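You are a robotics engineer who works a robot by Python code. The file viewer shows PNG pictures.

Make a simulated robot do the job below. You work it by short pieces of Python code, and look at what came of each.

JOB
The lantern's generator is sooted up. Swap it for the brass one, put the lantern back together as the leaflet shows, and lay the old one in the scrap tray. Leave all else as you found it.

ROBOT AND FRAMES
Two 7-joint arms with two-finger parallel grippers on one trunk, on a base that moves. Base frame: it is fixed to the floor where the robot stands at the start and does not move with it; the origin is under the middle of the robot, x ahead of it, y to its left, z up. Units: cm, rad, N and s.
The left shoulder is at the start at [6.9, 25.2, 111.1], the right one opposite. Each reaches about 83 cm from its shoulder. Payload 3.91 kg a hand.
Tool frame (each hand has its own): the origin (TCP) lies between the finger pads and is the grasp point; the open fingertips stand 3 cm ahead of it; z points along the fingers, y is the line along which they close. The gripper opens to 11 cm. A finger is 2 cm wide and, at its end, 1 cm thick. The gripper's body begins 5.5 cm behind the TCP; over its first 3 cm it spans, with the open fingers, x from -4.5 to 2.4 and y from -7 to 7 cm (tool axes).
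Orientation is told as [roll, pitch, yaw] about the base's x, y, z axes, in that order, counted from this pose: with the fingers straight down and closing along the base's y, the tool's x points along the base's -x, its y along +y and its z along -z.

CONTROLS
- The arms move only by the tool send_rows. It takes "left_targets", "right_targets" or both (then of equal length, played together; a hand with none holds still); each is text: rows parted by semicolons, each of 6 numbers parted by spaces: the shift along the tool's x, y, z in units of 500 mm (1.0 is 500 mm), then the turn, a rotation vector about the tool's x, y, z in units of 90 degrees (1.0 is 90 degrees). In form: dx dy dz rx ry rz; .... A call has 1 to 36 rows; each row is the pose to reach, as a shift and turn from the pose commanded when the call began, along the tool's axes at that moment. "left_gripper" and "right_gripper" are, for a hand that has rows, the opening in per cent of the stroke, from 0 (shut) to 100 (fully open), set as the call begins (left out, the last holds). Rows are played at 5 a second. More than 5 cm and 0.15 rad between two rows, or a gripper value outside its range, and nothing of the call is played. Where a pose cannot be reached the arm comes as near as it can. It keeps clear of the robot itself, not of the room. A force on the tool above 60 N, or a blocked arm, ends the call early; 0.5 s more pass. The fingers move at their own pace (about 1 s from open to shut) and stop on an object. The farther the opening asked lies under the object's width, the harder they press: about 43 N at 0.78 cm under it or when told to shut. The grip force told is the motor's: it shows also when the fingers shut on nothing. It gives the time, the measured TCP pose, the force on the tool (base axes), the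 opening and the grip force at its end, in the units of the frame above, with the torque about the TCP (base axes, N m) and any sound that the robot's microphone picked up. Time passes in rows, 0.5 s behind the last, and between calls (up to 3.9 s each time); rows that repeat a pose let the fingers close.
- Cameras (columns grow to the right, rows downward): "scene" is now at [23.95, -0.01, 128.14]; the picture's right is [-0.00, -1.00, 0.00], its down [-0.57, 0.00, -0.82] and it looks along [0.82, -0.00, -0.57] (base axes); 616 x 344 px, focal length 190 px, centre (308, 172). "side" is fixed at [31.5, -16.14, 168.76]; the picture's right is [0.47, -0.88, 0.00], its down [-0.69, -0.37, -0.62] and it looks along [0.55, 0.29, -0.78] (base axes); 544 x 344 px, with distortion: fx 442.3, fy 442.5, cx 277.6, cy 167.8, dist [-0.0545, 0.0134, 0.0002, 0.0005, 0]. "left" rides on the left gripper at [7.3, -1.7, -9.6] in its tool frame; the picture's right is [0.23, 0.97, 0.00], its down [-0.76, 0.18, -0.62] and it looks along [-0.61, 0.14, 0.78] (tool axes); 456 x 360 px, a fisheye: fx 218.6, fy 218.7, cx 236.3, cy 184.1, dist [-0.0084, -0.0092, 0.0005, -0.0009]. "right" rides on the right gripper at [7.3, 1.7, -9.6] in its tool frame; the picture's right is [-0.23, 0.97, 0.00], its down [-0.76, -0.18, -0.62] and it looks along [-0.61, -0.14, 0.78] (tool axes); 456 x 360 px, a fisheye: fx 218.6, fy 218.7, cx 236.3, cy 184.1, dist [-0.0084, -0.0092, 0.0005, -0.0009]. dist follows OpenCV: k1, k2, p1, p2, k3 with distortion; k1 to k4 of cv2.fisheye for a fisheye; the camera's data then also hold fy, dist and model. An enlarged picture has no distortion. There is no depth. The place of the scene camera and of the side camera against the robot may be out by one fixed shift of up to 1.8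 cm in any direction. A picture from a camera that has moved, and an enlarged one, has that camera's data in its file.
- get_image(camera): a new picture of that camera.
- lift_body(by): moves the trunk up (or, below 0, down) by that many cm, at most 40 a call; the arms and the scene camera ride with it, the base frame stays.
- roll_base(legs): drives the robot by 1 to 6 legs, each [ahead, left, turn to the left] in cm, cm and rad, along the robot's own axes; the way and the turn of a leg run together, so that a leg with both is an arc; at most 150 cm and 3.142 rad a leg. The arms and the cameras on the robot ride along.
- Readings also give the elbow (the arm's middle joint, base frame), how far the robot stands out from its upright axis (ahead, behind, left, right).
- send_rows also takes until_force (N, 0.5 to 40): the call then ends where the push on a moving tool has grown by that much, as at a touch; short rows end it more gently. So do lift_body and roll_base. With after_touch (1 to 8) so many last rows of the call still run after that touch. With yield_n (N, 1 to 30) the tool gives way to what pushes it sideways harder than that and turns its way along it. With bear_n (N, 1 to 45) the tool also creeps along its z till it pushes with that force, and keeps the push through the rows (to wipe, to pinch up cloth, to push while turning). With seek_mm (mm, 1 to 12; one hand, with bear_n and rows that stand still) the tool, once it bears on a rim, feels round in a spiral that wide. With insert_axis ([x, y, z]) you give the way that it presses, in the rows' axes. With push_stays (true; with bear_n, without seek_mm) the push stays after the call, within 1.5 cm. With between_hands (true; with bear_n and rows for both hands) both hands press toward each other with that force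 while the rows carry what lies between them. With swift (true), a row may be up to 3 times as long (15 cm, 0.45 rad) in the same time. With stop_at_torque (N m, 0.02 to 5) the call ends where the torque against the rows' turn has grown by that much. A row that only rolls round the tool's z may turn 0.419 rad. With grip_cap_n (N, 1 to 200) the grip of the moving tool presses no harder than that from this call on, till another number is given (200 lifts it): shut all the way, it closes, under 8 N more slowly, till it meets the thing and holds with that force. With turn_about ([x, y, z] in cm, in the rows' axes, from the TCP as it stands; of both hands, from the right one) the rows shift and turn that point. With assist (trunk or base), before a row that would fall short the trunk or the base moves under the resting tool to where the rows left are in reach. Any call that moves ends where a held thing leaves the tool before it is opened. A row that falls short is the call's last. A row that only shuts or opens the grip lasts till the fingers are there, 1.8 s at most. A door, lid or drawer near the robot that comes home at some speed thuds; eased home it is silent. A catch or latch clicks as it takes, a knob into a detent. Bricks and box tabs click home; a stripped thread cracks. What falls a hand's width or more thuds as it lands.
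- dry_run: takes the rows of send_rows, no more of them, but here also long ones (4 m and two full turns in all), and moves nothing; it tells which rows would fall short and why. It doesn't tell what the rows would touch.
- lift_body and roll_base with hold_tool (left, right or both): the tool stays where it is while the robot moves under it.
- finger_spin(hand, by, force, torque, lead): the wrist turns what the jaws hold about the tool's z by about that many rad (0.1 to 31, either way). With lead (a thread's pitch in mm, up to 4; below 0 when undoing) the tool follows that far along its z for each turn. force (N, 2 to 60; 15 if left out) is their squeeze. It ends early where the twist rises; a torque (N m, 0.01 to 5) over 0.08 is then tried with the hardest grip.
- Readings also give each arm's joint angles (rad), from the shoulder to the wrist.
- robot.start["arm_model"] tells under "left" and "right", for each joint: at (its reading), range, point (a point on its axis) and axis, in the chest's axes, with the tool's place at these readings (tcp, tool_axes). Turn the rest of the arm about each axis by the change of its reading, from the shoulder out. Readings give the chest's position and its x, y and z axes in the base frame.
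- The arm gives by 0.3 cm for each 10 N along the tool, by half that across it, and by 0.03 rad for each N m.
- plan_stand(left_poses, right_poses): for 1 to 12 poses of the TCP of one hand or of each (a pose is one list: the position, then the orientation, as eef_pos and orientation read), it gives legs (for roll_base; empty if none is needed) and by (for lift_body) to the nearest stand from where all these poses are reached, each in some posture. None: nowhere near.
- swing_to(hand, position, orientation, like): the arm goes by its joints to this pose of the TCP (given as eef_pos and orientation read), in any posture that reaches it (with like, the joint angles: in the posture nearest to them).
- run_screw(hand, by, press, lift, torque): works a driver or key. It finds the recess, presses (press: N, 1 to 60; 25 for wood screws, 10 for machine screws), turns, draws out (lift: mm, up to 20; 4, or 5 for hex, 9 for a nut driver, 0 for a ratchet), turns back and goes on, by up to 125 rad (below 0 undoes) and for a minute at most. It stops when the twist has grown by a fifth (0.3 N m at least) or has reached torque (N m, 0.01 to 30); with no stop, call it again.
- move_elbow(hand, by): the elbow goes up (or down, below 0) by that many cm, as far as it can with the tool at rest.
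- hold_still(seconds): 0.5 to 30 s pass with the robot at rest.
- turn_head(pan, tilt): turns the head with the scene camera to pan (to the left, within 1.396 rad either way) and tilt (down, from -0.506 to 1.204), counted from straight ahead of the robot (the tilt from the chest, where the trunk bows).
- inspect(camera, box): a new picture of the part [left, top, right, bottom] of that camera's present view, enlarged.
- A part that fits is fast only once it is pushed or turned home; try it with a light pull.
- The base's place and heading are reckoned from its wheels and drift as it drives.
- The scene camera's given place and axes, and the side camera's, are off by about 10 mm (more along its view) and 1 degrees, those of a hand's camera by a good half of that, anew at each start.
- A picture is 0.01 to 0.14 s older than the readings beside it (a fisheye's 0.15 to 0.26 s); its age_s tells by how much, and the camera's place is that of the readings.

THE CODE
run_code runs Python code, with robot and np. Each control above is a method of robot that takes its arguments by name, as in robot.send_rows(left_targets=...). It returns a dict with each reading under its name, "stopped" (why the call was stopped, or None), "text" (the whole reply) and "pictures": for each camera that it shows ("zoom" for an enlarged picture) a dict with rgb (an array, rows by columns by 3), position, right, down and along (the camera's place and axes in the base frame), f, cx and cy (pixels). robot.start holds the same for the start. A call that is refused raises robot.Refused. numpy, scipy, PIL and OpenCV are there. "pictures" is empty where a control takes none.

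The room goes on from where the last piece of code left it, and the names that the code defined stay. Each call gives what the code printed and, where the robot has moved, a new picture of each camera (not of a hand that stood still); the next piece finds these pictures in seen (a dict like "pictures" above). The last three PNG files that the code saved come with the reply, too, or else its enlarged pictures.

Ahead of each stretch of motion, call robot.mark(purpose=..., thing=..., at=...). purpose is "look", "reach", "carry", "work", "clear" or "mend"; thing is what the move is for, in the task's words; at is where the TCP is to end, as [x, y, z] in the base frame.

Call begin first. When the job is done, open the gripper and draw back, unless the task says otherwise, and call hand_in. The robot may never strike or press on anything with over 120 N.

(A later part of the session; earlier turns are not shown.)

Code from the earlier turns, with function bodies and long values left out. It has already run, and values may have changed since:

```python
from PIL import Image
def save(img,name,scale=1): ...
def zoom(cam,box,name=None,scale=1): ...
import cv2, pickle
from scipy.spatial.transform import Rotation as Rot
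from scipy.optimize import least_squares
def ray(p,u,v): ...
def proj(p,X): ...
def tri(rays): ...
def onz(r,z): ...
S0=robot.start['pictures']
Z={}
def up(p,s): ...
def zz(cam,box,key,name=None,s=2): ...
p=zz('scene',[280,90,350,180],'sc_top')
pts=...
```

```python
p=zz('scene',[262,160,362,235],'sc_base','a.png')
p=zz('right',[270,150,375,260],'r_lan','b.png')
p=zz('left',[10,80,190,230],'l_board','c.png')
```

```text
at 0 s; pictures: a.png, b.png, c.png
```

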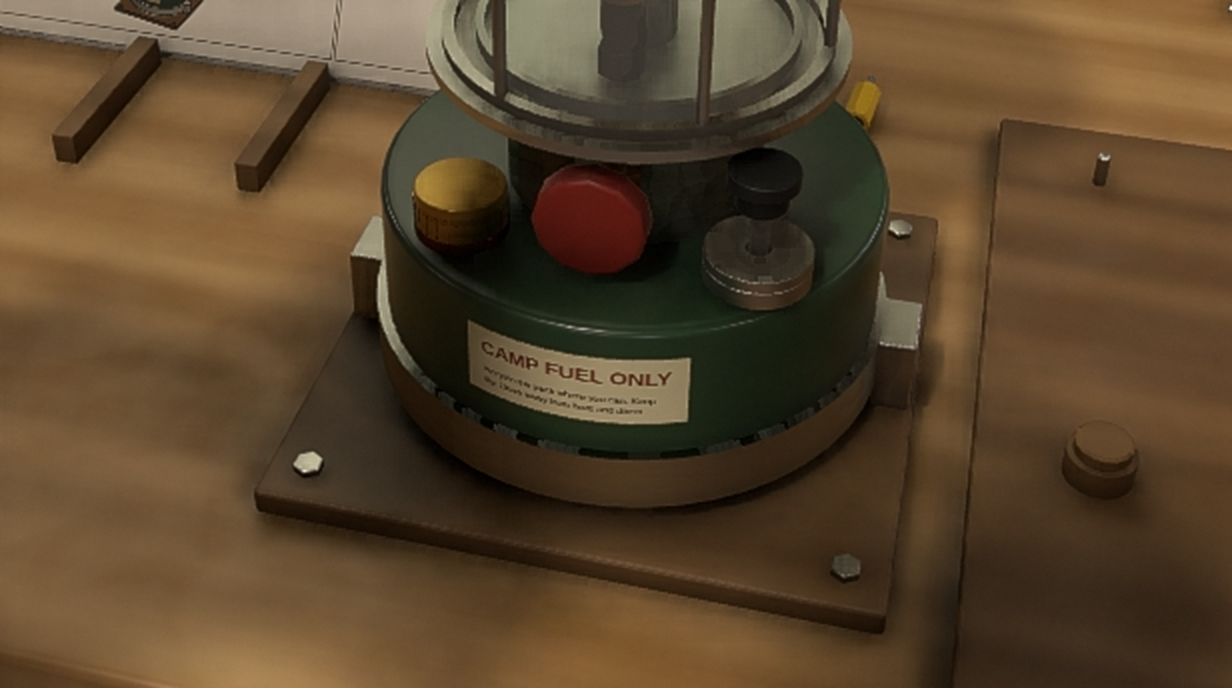

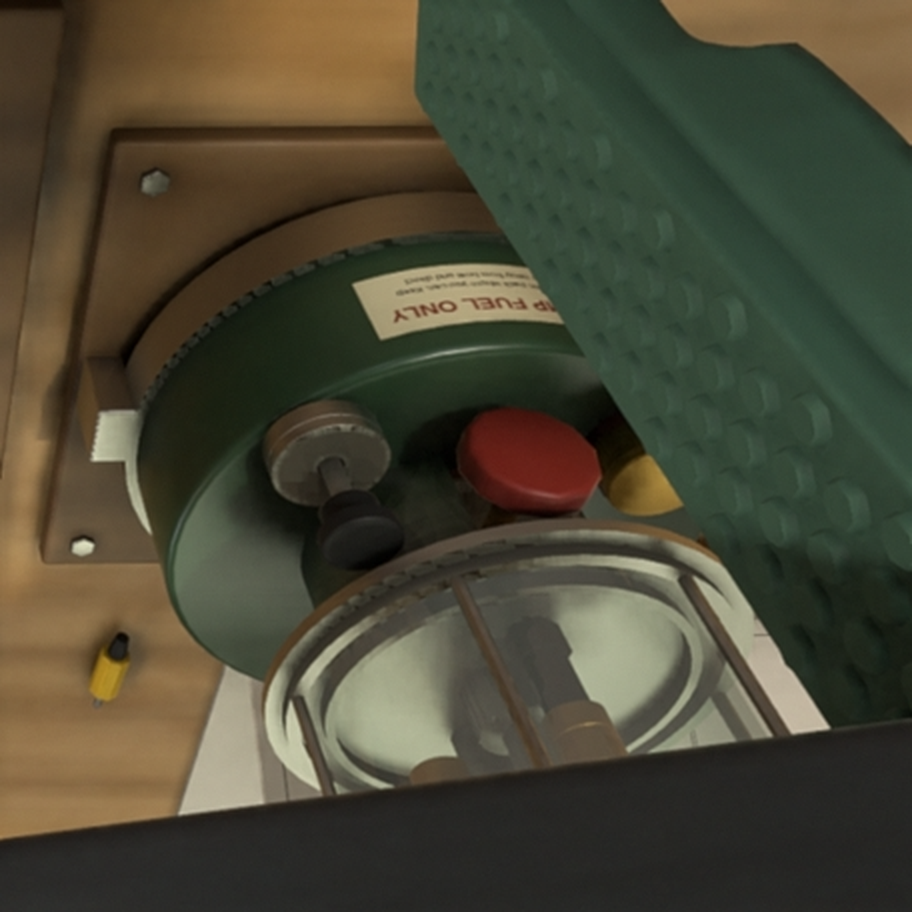

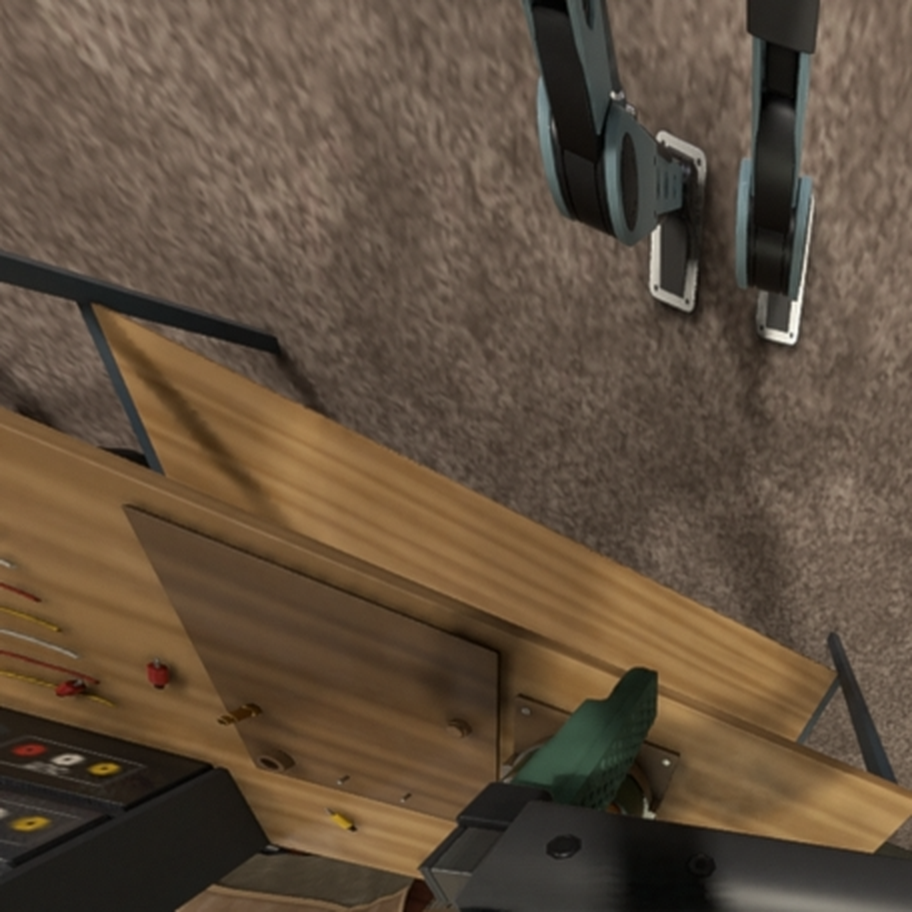

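```python
p=zz('scene',[0,100,210,215],'sc_lf','a.png')
p=zz('scene',[370,100,600,225],'sc_rf','b.png')
p=zz('side',[20,200,150,310],'sd_lf','c.png')
```

```text
at 0 s; pictures: a.png, b.png, c.png
```

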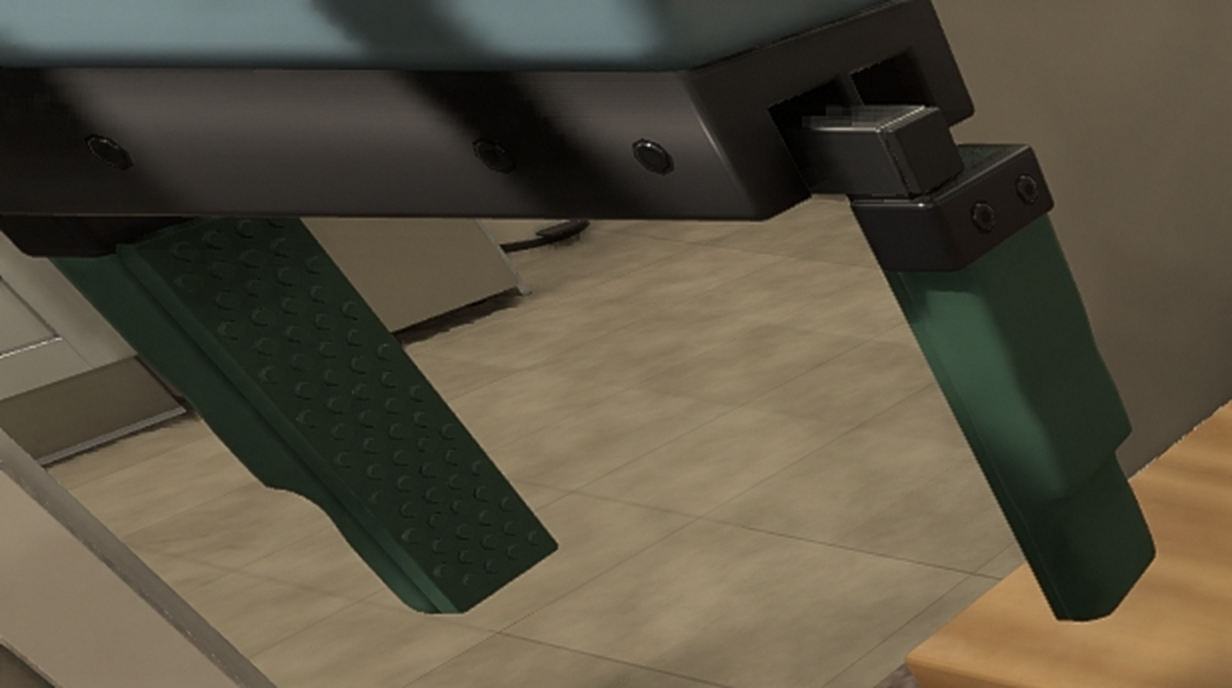

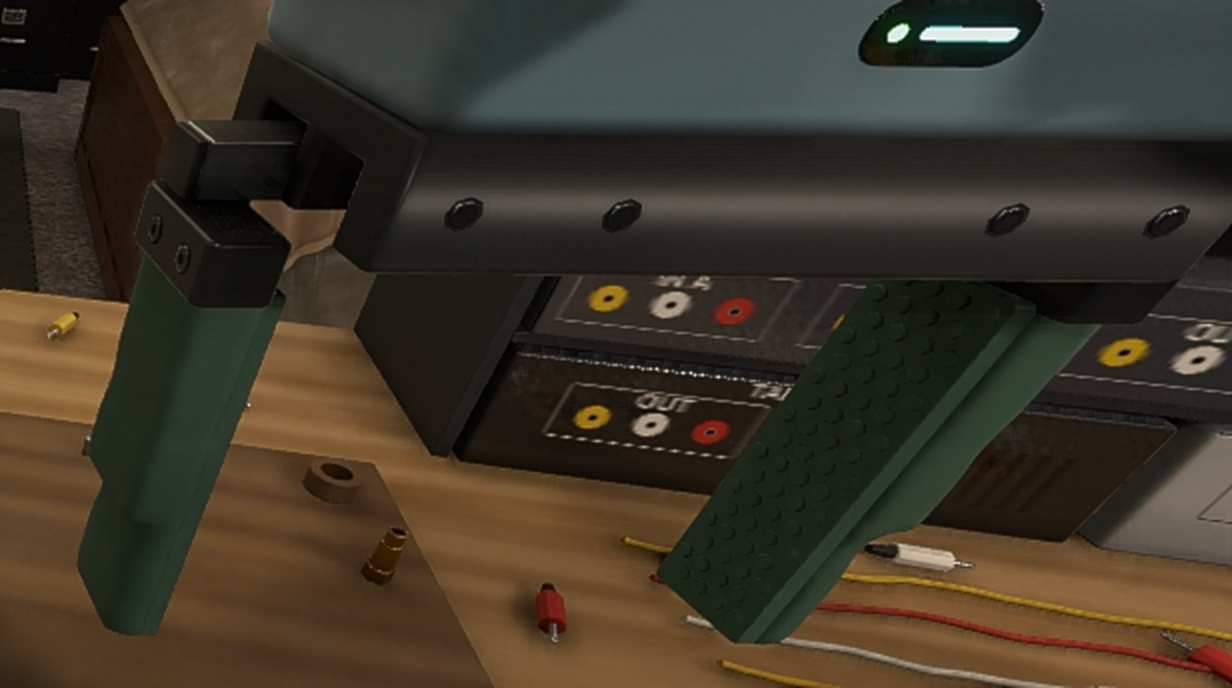

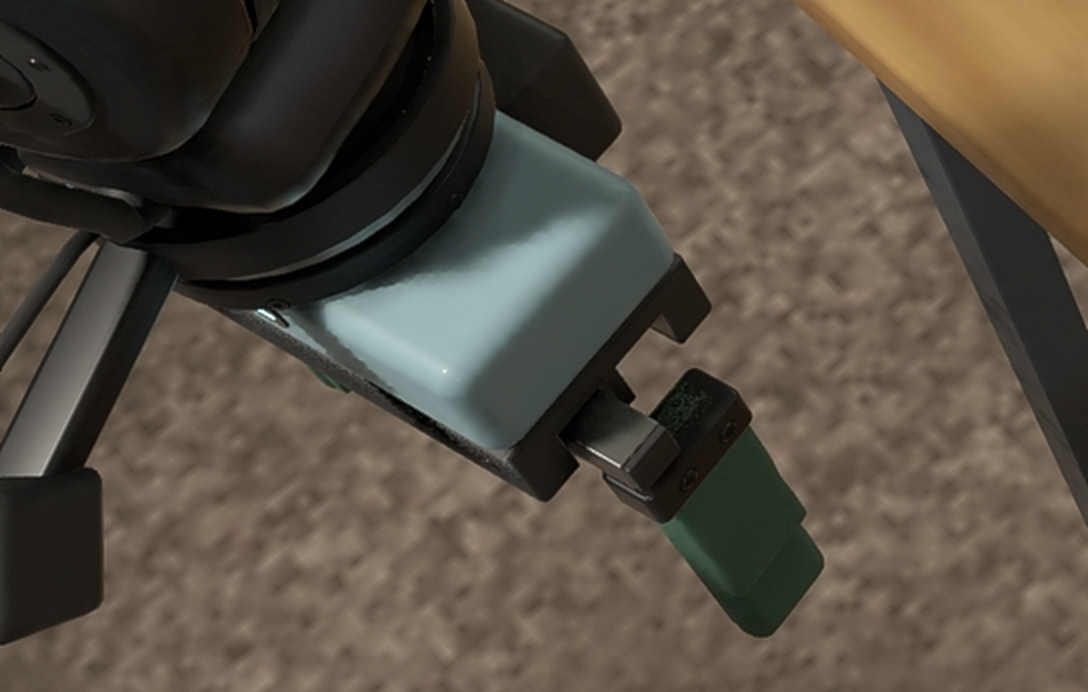

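```python
r=robot.get_image(camera='right'); print(r['text'])
p=zz('right',[100,100,430,320],'r_f','a.png')
p=zz('left',[90,100,410,290],'l_f','b.png')
p=zz('left',[0,120,120,220],'l_board2','c.png')
```

```text
taken
at 0 s; pictures: a.png, b.png, c.png
```

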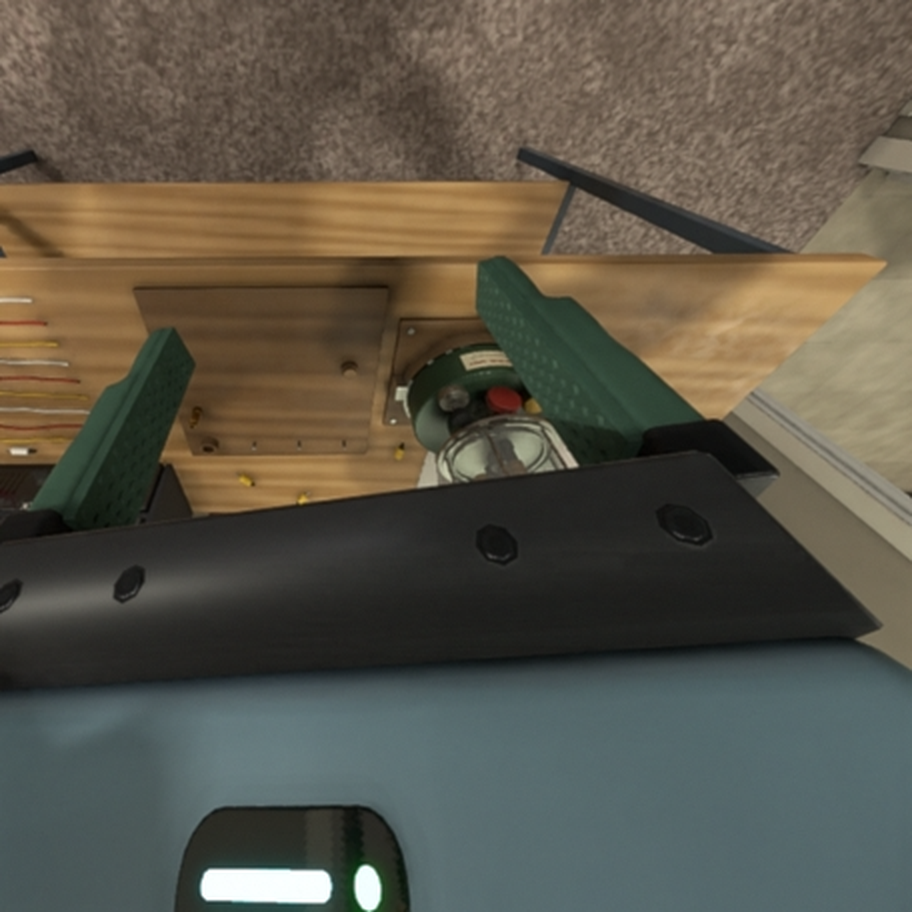

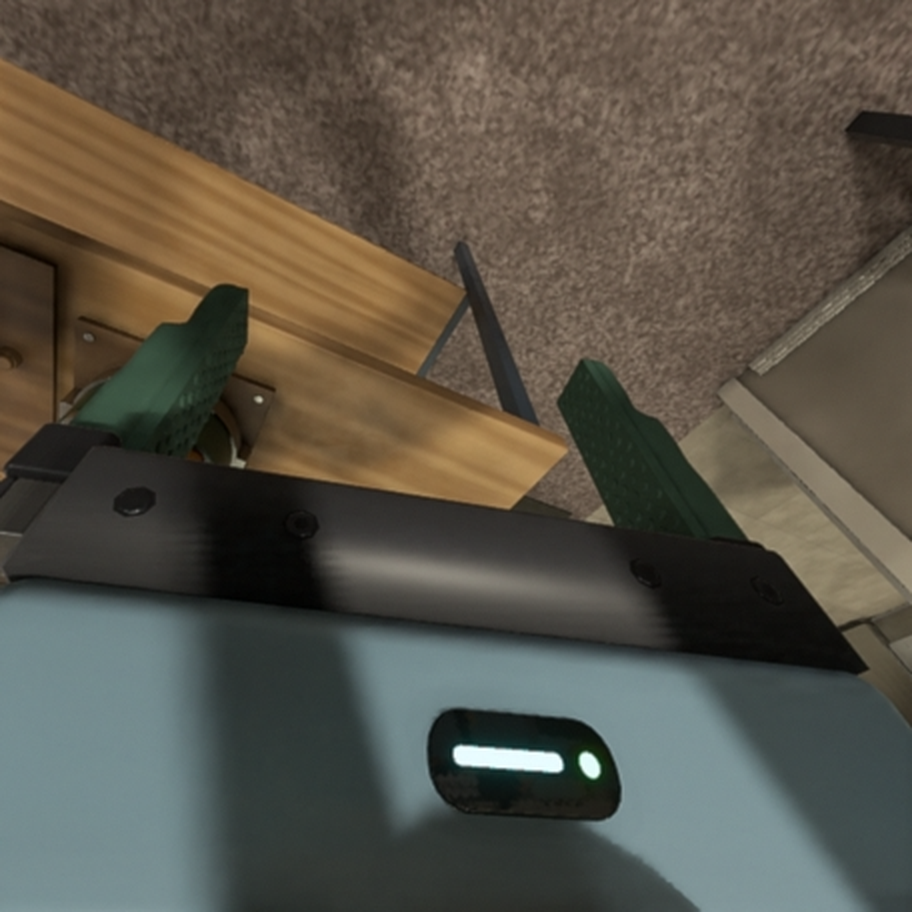

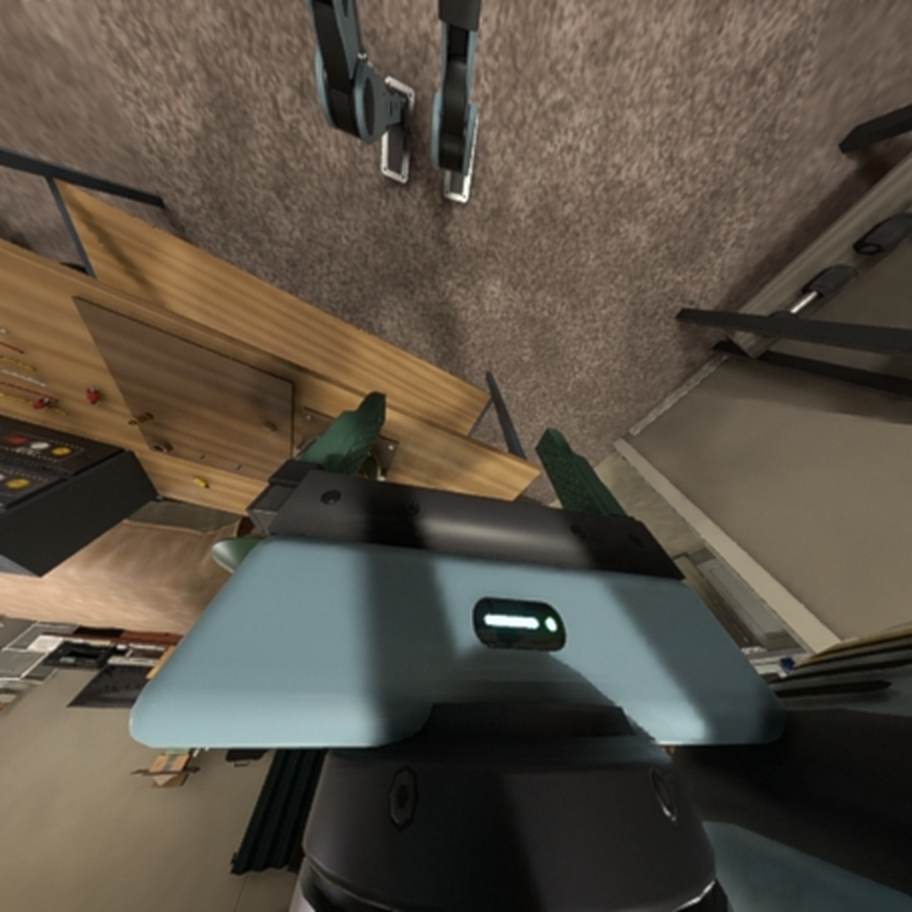

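```python
R0=np.diag([-1.,1,-1])
def Rof(o): return Rot.from_euler('xyz',o).as_matrix()@R0
def ori(R): return Rot.from_matrix(R@R0.T).as_euler('xyz')
ST=dict(robot.start)
def handpose(st,h): return np.array(st[h+'_eef_pos'],float),Rof(st[h+'_orientation'])
for k,p in Z.items(): p['st']={a:ST[a] for a in ('left_eef_pos','left_orientation','right_eef_pos','right_orientation')}; p['ep']=0
OBS=[]  # (pic,point,u,v)
for k,v in pts.items():
    for a,u,w in v:
        if k!='nut': OBS.append((a,k,u,w))
def add(pic,**kw):
    for k,(u,v) in kw.items(): OBS.append((pic,k,u,v))
add('l_board',bc3=(124,506),bc4=(498,652),boss=(455,729),bolt2=(526,711),bolt3=(666,762),ring=(272,764),gen=(221,722),pin3=(338,782),pin2=(403,799))
add('sc_base',bolt3=(308,463),bolt2=(846,567),bolt1=(900,228),pin1=(1103,157),boss=(1105,443),bc1=(1002,121),labTR=(690,358),labBR=(688,423),pump=(766,172))
add('r_lan',bolt2=(155,183),bolt1=(82,546),labTR=(380,339),labBR=(353,281),pump=(360,542))
add('sd_lan',bolt3=(211,532),bolt1=(754,501),pin1=(967,507),bc1=(928,416),labTR=(439,623),labBR=(439,650),pump=(521,543))
add('l_f',bolt3=(259,399),bolt2=(88,337))
TOBS=[] # (pic,hand,feature,u,v)
def tadd(pic,h,**kw):
    for k,(u,v) in kw.items(): TOBS.append((pic,h,k,u,v))
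tadd('r_f','right',sma=(129,583),spa=(497,544),spb=(684,524),led=(368,887),fmf=(196,365),fmn=(174,328),fpn=(478,263),fpf=(476,310))
tadd('l_f','left',smb=(134,501),sma=(301,523),spa=(645,573),spb=(767,590),led=(590,765),fpf=(557,403),fpn=(582,360),fmn=(248,289),fmf=(247,343))
tadd('sc_rf','right',spb=(464,214),spa=(622,215),sma=(1007,220),smb=(1166,222),led=(898,33),fmf=(660,573),fmn=(742,642),fpn=(157,633))
tadd('sc_lf','left',smb=(653,156),sma=(492,155),spa=(108,151),fpf=(558,546),fpn=(463,611),fmn=(1059,618))
CAMS=['scene','side','left','right']
def corr(p,e):
    q=dict(p);Rc=np.stack([p['right'],p['down'],p['along']],1)
    U,_,Vt=np.linalg.svd(Rc);Rc=U@Vt
    Rn=Rc@Rot.from_rotvec(e[3:]).as_matrix()
    q['position']=np.array(p['position'])+Rc@e[:3];q['right'],q['down'],q['along']=Rn.T
    return q
def toolpts(t):
    xs,zs,a,b,lx,ly,lz,fx,fy,fz=t
    return dict(sma=[xs,-a,zs],spa=[xs,a,zs],smb=[xs,-b,zs],spb=[xs,b,zs],led=[lx,ly,lz],fmf=[-fx,-fy,fz],fmn=[fx,-fy,fz],fpf=[-fx,fy,fz],fpn=[fx,fy,fz])
T0=np.array([2,-6,2.5,4.5,2.4,1,-9,1,5.5,3]);TS=np.array([2,2,2,2,2,2,2,.1,.05,.1])
PL=[['bc1','bc2','bc3','bc4'],['pin1','pin2','pin3'],['bolt1','bolt2','bolt3']]
def BA():
    names=sorted({o[1] for o in OBS});idx={n:i for i,n in enumerate(names)}
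    X0=np.array([tri([ray(Z[a],u,v) for a,n2,u,v in OBS if n2==n])[0] for n in names])
    def res(x):
        E=dict(zip(CAMS,x[:24].reshape(4,6)));t=x[24:34];X=x[34:].reshape(-1,3);r=[]
        C={k:corr(Z[k],E[Z[k]['cam']]) for k in {o[0] for o in OBS}|{o[0] for o in TOBS}}
        for a,n,u,v in OBS: r+=list((proj(C[a],X[idx[n]])[0]-[u,v])/1.5)
        tp=toolpts(t)
        for a,h,n,u,v in TOBS:
            P,R=handpose(Z[a]['st'],h); r+=list((proj(C[a],P+R@np.array(tp[n]))[0]-[u,v])/2.5)
        for c in CAMS:
            s=(1.3,.015) if c in('scene','side') else (.4,.008)
            r+=list(E[c][:3]/s[0])+list(E[c][3:]/s[1])
        r+=list((t-T0)/TS)
        for g in PL:
            z=X[[idx[n] for n in g],2];r+=list((z-z.mean())/.02)
        return np.array(r)
    s=least_squares(res,np.r_[np.zeros(24),T0,X0.ravel()],loss='soft_l1')
    cov=np.linalg.inv(s.jac.T@s.jac);sd=np.sqrt(np.diag(cov))
    E=dict(zip(CAMS,s.x[:24].reshape(4,6)));X=dict(zip(names,s.x[34:].reshape(-1,3)))
    print(E);print(s.x[24:34])
    for i,n in enumerate(names):print(n,X[n],sd[34+3*i:37+3*i])
    r=res(s.x)
    for i,o in enumerate(OBS+TOBS):
        if np.hypot(*r[2*i:2*i+2])>2:print('out',o,r[2*i:2*i+2])
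    return E,X
E,W=BA()
```

```text
{'scene': array([-0.823, -0.715,  1.874,  0.01 , -0.009, -0.013]), 'side': array([-0.965, -1.36 ,  0.755, -0.014, -0.009,  0.001]), 'left': array([-0.665,  0.394, -0.408,  0.005, -0.007,  0.004]), 'right': array([-0.464, -0.862,  0.951, -0.007,  0.004,  0.005])}
[ 2.271 -6.398  2.518  4.594  2.398  0.654 -8.797  0.951  5.596  2.993]
bc1 [ 86.772 -16.359  86.369] [0.444 0.128 0.283]
bc2 [ 80.018 -45.443  86.371] [0.407 0.327 0.284]
bc3 [ 48.635 -38.123  86.37 ] [0.167 0.241 0.283]
bc4 [55.449 -9.008 86.37 ] [0.199 0.074 0.283]
bolt1 [ 78.551 -10.86   86.979] [0.334 0.086 0.243]
bolt2 [61.881 -6.947 86.979] [0.207 0.056 0.241]
bolt3 [65.819  9.839 86.981] [0.236 0.064 0.242]
boss [ 66.3   -15.578  87.87 ] [0.264 0.104 0.262]
gen [ 69.141 -39.314  90.068] [0.392 0.365 0.368]
labBR [64.035 -2.091 90.711] [0.238 0.053 0.247]
labTR [64.081 -2.07  93.244] [0.218 0.045 0.225]
pin1 [ 82.267 -19.297  87.762] [0.386 0.137 0.287]
pin2 [ 80.571 -26.54   87.762] [0.38  0.187 0.288]
pin3 [ 78.887 -33.744  87.763] [0.372 0.234 0.288]
pump [66.37  -4.165 98.329] [0.232 0.051 0.219]
ring [ 77.301 -40.983  87.754] [0.395 0.303 0.322]
out ('sc_board', 'boss', 324, 306) [1.539 1.958]
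out ('sc_rf', 'right', 'fmn', 742, 642) [-2.409 -0.404]
at 0 s; pictures: none, as the robot has not moved
```

```python
def C(key): return corr(Z[key],E[Z[key]['cam']])
def grid(key,name,step=100):
    im=Z[key]['rgb'].copy()
    save(im,name)
LC=(W['bolt1']+W['bolt3'])[:2]/2; print(LC)
p=zz('scene',[282,90,350,135],'sc_t1','a.png')
p=zz('scene',[284,128,348,180],'sc_t2','b.png')
p=zz('scene',[420,178,460,212],'sc_g','c.png')
def prof(key,u,v,c=None):
    # closest approach of ray to vertical axis -> (radius, z)
    c=LC if c is None else c
    o,d=ray(C(key),u,v); t=((c-o[:2])@d[:2])/(d[:2]@d[:2]); X=o+t*d
    n=np.array([-d[1],d[0]])/np.linalg.norm(d[:2])
    return round(float((X[:2]-c)@n),2),round(float(X[2]),2)
for n,u,v in [('nut top',628,22),('nutL',584,60),('nutR',669,62),('chimL',536,98),('chimR',715,100),('chimLb',538,175),('brimL',375,245),('brimR',870,255),('guardL',447,320),('guardR',801,322),('plateL',434,575),('plateR',791,580)]:
    print(n,prof('sc_top',u,v))
for n,u,v in [('nut',541,74),('brimL',298,190),('brimR',757,205)]:
    print(n,prof('sd_lan',u,v))
```

```text
[72.185 -0.51 ]
nut top (-0.06, 118.34)
nutL (1.24, 117.24)
nutR (-1.34, 117.22)
chimL (2.71, 116.13)
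chimR (-2.79, 116.16)
chimLb (2.65, 113.77)
brimL (7.91, 111.81)
brimR (-8.0, 111.82)
guardL (5.71, 109.07)
guardR (-6.07, 109.3)
plateL (6.58, 99.21)
plateR (-6.66, 99.42)
nut (-0.16, 118.11)
brimL (7.84, 112.11)
brimR (-7.87, 114.4)
at 0 s; pictures: a.png, b.png, c.png
```

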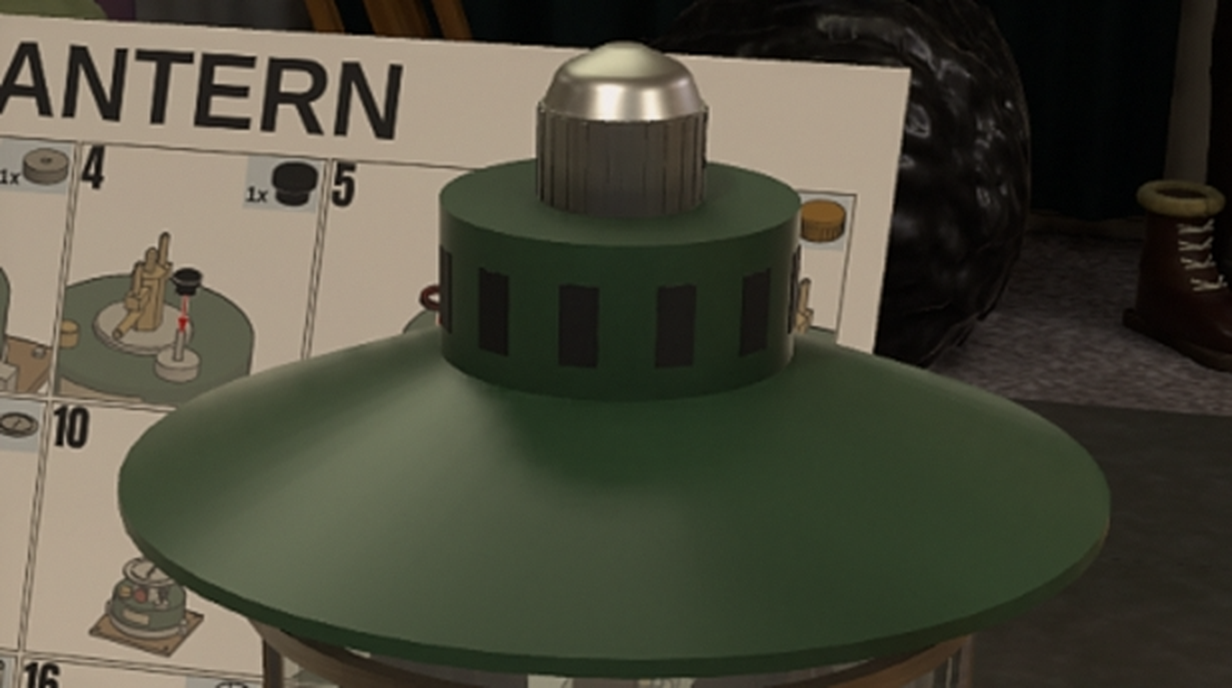

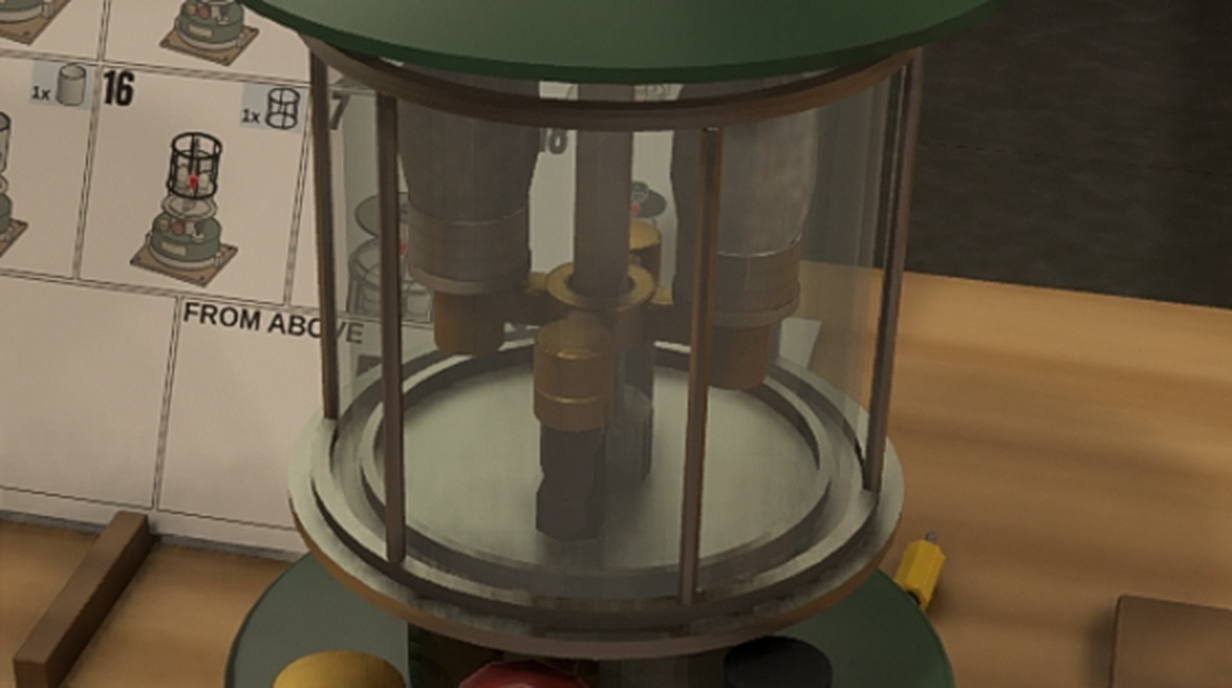

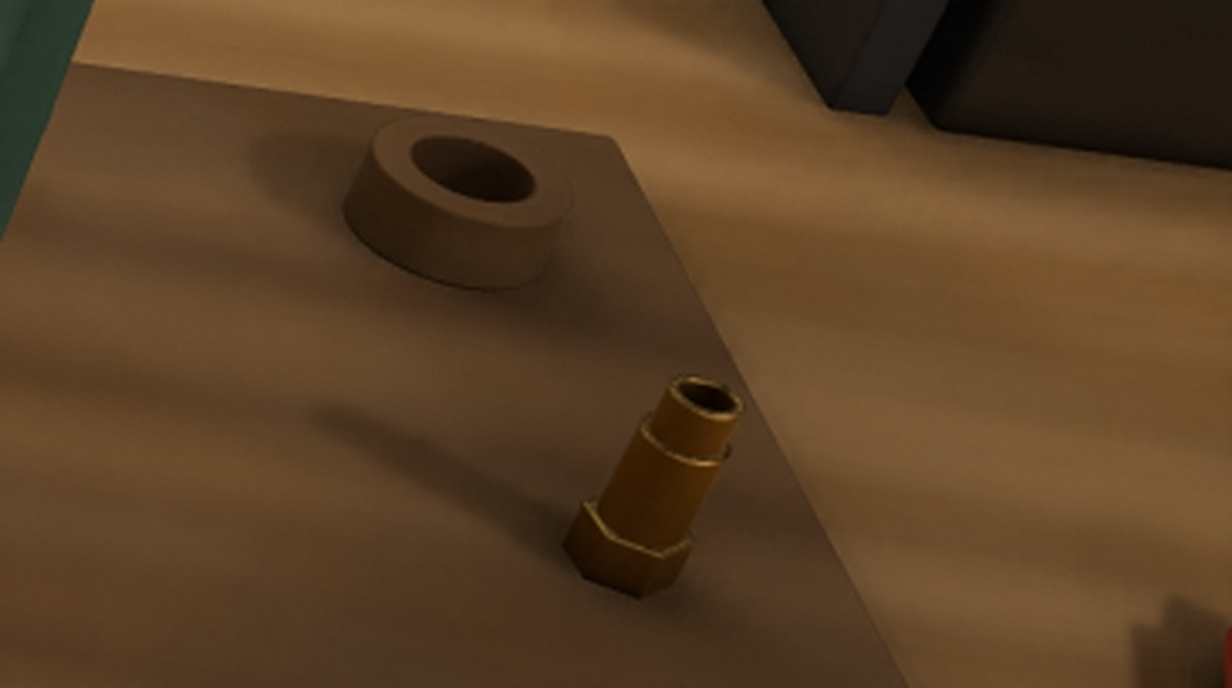

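```python
p=zz('side',[278,95,338,145],'lf1','a.png')
p=zz('side',[330,105,400,160],'lf2','b.png')
p=zz('side',[235,80,300,155],'lf3','c.png')
```

```text
at 0 s; pictures: a.png, b.png, c.png
```

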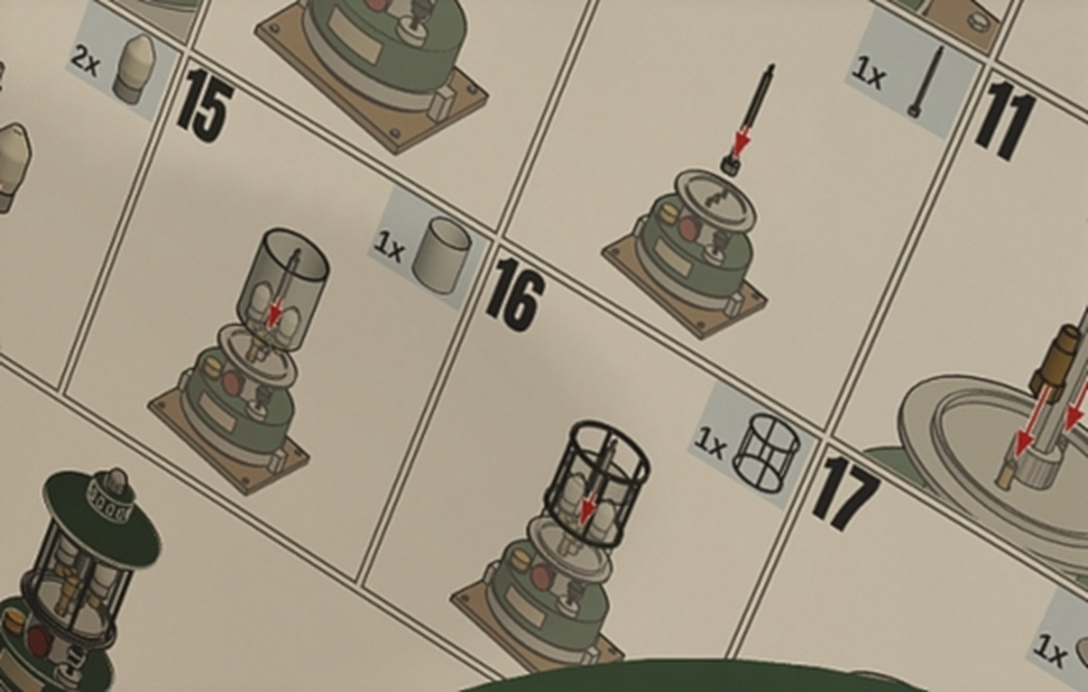

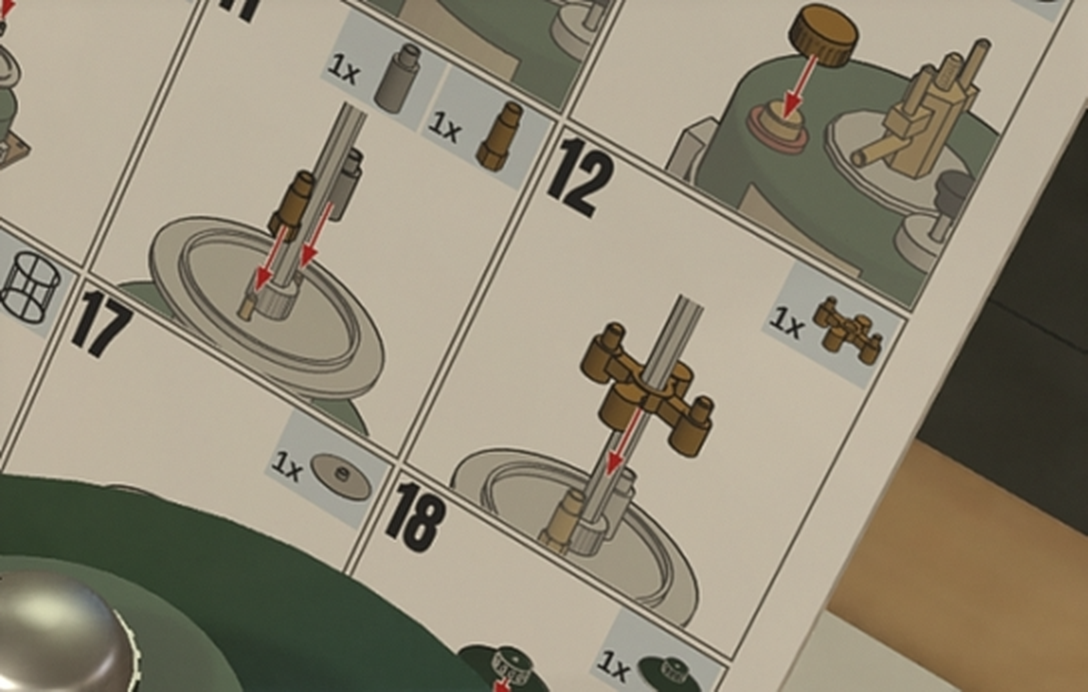

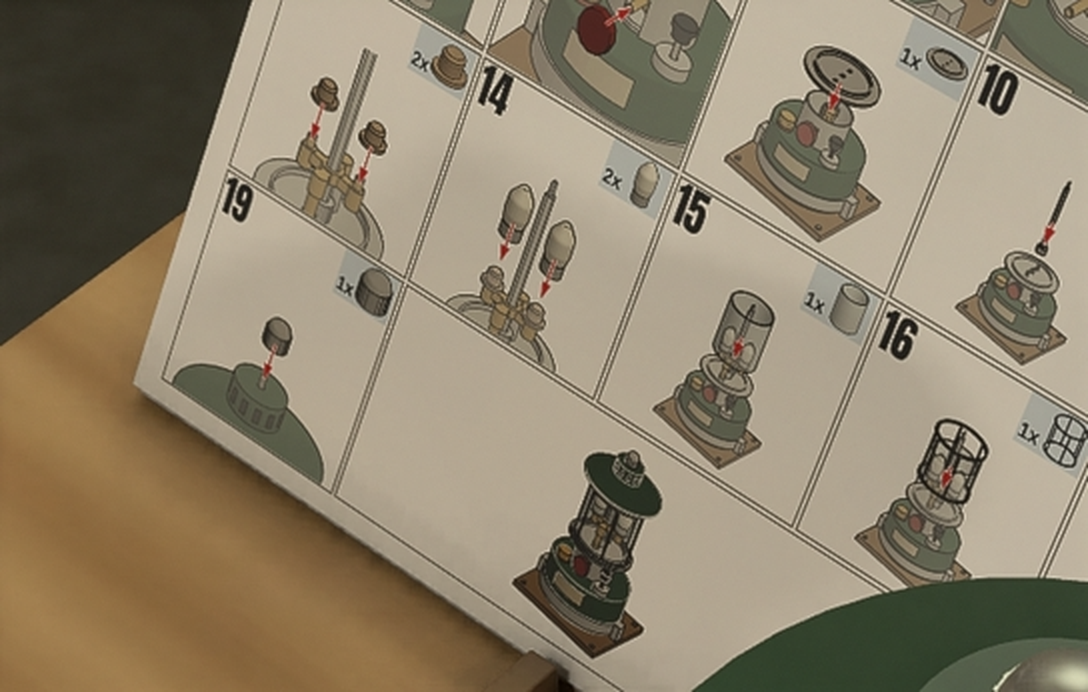

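```python
YAW=-0.230
def Rz(a): return Rot.from_rotvec([0,0,a]).as_matrix()
def T2W(u,v,z): return np.r_[LC,0]+Rz(YAW)@np.array([u,v,z],float)
def W2T(X): return Rz(-YAW)@(np.array(X)-np.r_[LC,0])
for k in W: print(k,W2T(W[k]))
sc=corr(S0['scene'],E['scene']); sd=corr(S0['side'],E['side']); rr=corr(S0['right'],E['right'])
print('table FL',W2T(tri([ray(sd,115.5,187.5),ray(C('l_f'),567,449),ray(C('r_f'),887,263),ray(sc,156,212)])[0]))
zt=85.8
print('feet',W2T(onz(ray(C('sc_base'),62,160),zt)),W2T(onz(ray(C('sc_base'),248,190),zt)))
print('leaflet',W2T(onz(ray(sc,228,161),zt)),W2T(tri([ray(sc,234,88.5),ray(sd,259.5,7)])[0]),W2T(tri([ray(sc,335,94.5),ray(sd,421,89)])[0]))
p=zz('right',[5,155,55,205],'r_tray')
for q in [(412,305),(730,588),(150,308)]: print('tray',W2T(onz(ray(C('r_tray'),*q),zt)))
print('red plug',W2T(onz(ray(C('sc_board'),896,330),zt+.5)))
print('AV corner',W2T(onz(ray(C('sc_board'),790,178),zt)))
for n,u,v in [('globeL',343,250),('globeR',883,250),('guardL',315,250),('guardR',903,250),('mantL',398,120),('mantLi',545,120),('mantRi',671,130),('mantR',818,130),('rodL',575,170),('rodR',630,170),('hubL',548,285),('hubR',656,285)]: print(n,prof('sc_t2',u,v))
for n,u,v in [('top',622,41),('knL',537,108),('knR',708,108),('nutbotL',537,195),('chL',440,200),('chR',801,203),('chbL',442,352),('brimL',119,495),('brimR',1110,510)]: print(n,prof('sc_t1',u,v))
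o=[0,0,YAW]
print(robot.plan_stand(right_poses=[list(T2W(0,0,119))+o,list(T2W(0,-5,130))+o,list(T2W(6,-38,90))+o],left_poses=[list(T2W(0,0,124))+o,list(T2W(-8,25,92))+o]))
```

```text
bc1 [ 17.816 -12.106  86.369]
bc2 [ 17.87  -41.964  86.371]
bc3 [-14.355 -41.991  86.37 ]
bc4 [-14.358 -12.09   86.37 ]
bolt1 [ 8.558 -8.626 86.979]
bolt2 [-8.565 -8.617 86.979]
bolt3 [-8.558  8.626 86.981]
boss [ -2.295 -16.013  87.87 ]
gen [  5.883 -38.476  90.068]
labBR [-7.575 -3.397 90.711]
labTR [-7.535 -3.366 93.244]
pin1 [ 14.099 -15.994  87.762]
pin2 [ 14.099 -23.433  87.762]
pin3 [ 14.102 -30.831  87.763]
pump [-4.829 -4.884 98.329]
ring [ 14.208 -38.241  87.754]
table FL [-16.683  45.22   85.393]
feet [ 6.108 25.178 85.8  ] [ 6.079 16.986 85.8  ]
leaflet [14.57  40.689 85.8  ] [ 29.604  40.881 112.052] [ 29.435  -1.139 112.073]
tray [-13.574 -87.145  85.8  ]
tray [  1.158 -86.913  85.8  ]
tray [-13.499 -97.068  85.8  ]
red plug [  5.62  -47.424  86.3  ]
AV corner [ 20.753 -47.312  85.8  ]
globeL (5.21, 104.79)
globeR (-5.68, 105.13)
guardL (5.78, 104.84)
guardR (-6.08, 105.19)
mantL (4.05, 107.53)
mantLi (1.15, 107.46)
mantRi (-1.34, 107.31)
mantR (-4.21, 107.53)
rodL (0.54, 106.39)
rodR (-0.56, 106.42)
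hubL (1.04, 103.83)
hubR (-1.17, 103.89)
top (-0.02, 118.38)
knL (1.24, 117.41)
knR (-1.35, 117.45)
nutbotL (1.22, 116.13)
chL (2.71, 116.06)
chR (-2.84, 116.11)
chbL (2.69, 113.73)
brimL (7.9, 111.72)
brimR (-8.03, 111.81)
{'stopped': None, 'text': 'legs: [[30.0, 0.0, 0.0]]\nby: 10.0', 'legs': [[30.0, 0.0, 0.0]], 'by': 10.0, 'pictures': {}}
at 0 s; pictures: scene, side, 039_zoom.png
```

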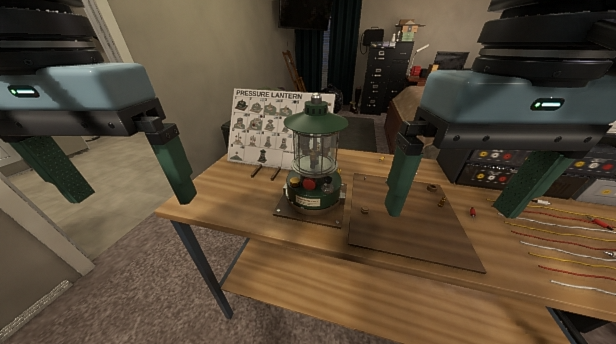

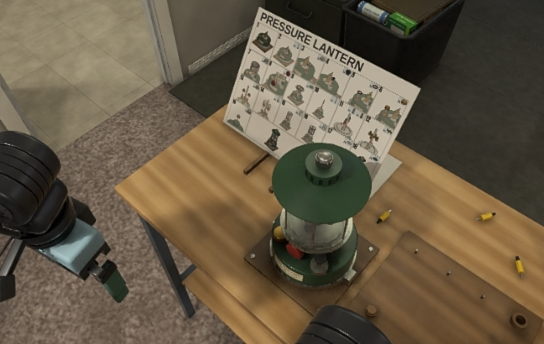

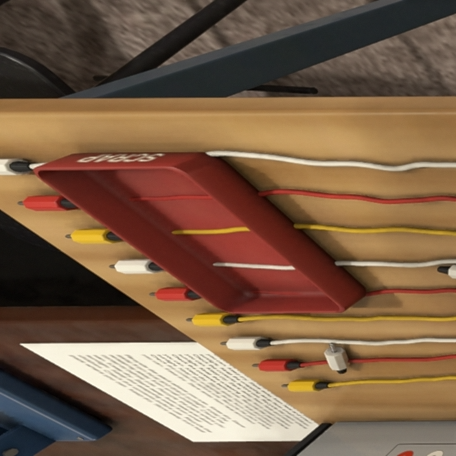

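```python
robot.mark(purpose="reach",thing="lantern's top nut",at=[72.2,-0.5,120])
r=robot.lift_body(by=13); print(r['text']); ST=dict(r)
```

```text
time_s: 2.1
left_eef_pos: [42.04, 20.47, 128.77]
left_orientation: [-0.001, 0.004, 0.002]
left_contact_force: [0.0, -0.1, 0.3]
left_wrist_torque: [0.0, 0.01, -0.01]
left_opening: 11.0
left_grasp_force: 0.2
left_joint angles: [2.033, 0.679, -1.267, 1.691, -1.253, 2.014, -2.019]
left_elbow: [27.63, 44.12, 134.1]
right_eef_pos: [41.06, -14.16, 128.61]
right_orientation: [0.001, -0.002, 0.001]
right_contact_force: [1.1, 0.3, 0.2]
right_wrist_torque: [-0.02, 0.01, -0.03]
right_opening: 10.99
right_grasp_force: 0.0
right_joint angles: [1.998, 0.529, -1.215, 1.695, -1.264, 2.011, -1.868]
right_elbow: [30.23, -39.72, 133.82]
trunk travel left (down, up): [-50.5, 0.9]
robot x, y, heading: [-0.04, 0.18, -0.002]
stands out: [47.2, 28.0, 51.4, 47.0]
chest position: [-0.5, -0.1, 125.51]
chest axes: [[0.9853, 0.0, -0.1708], [0.0, 1.0, 0.0], [0.1708, 0.0, 0.9853]]
head pan, tilt: [0.0, 0.604]
at 2 s; pictures: scene, right, left, side
```

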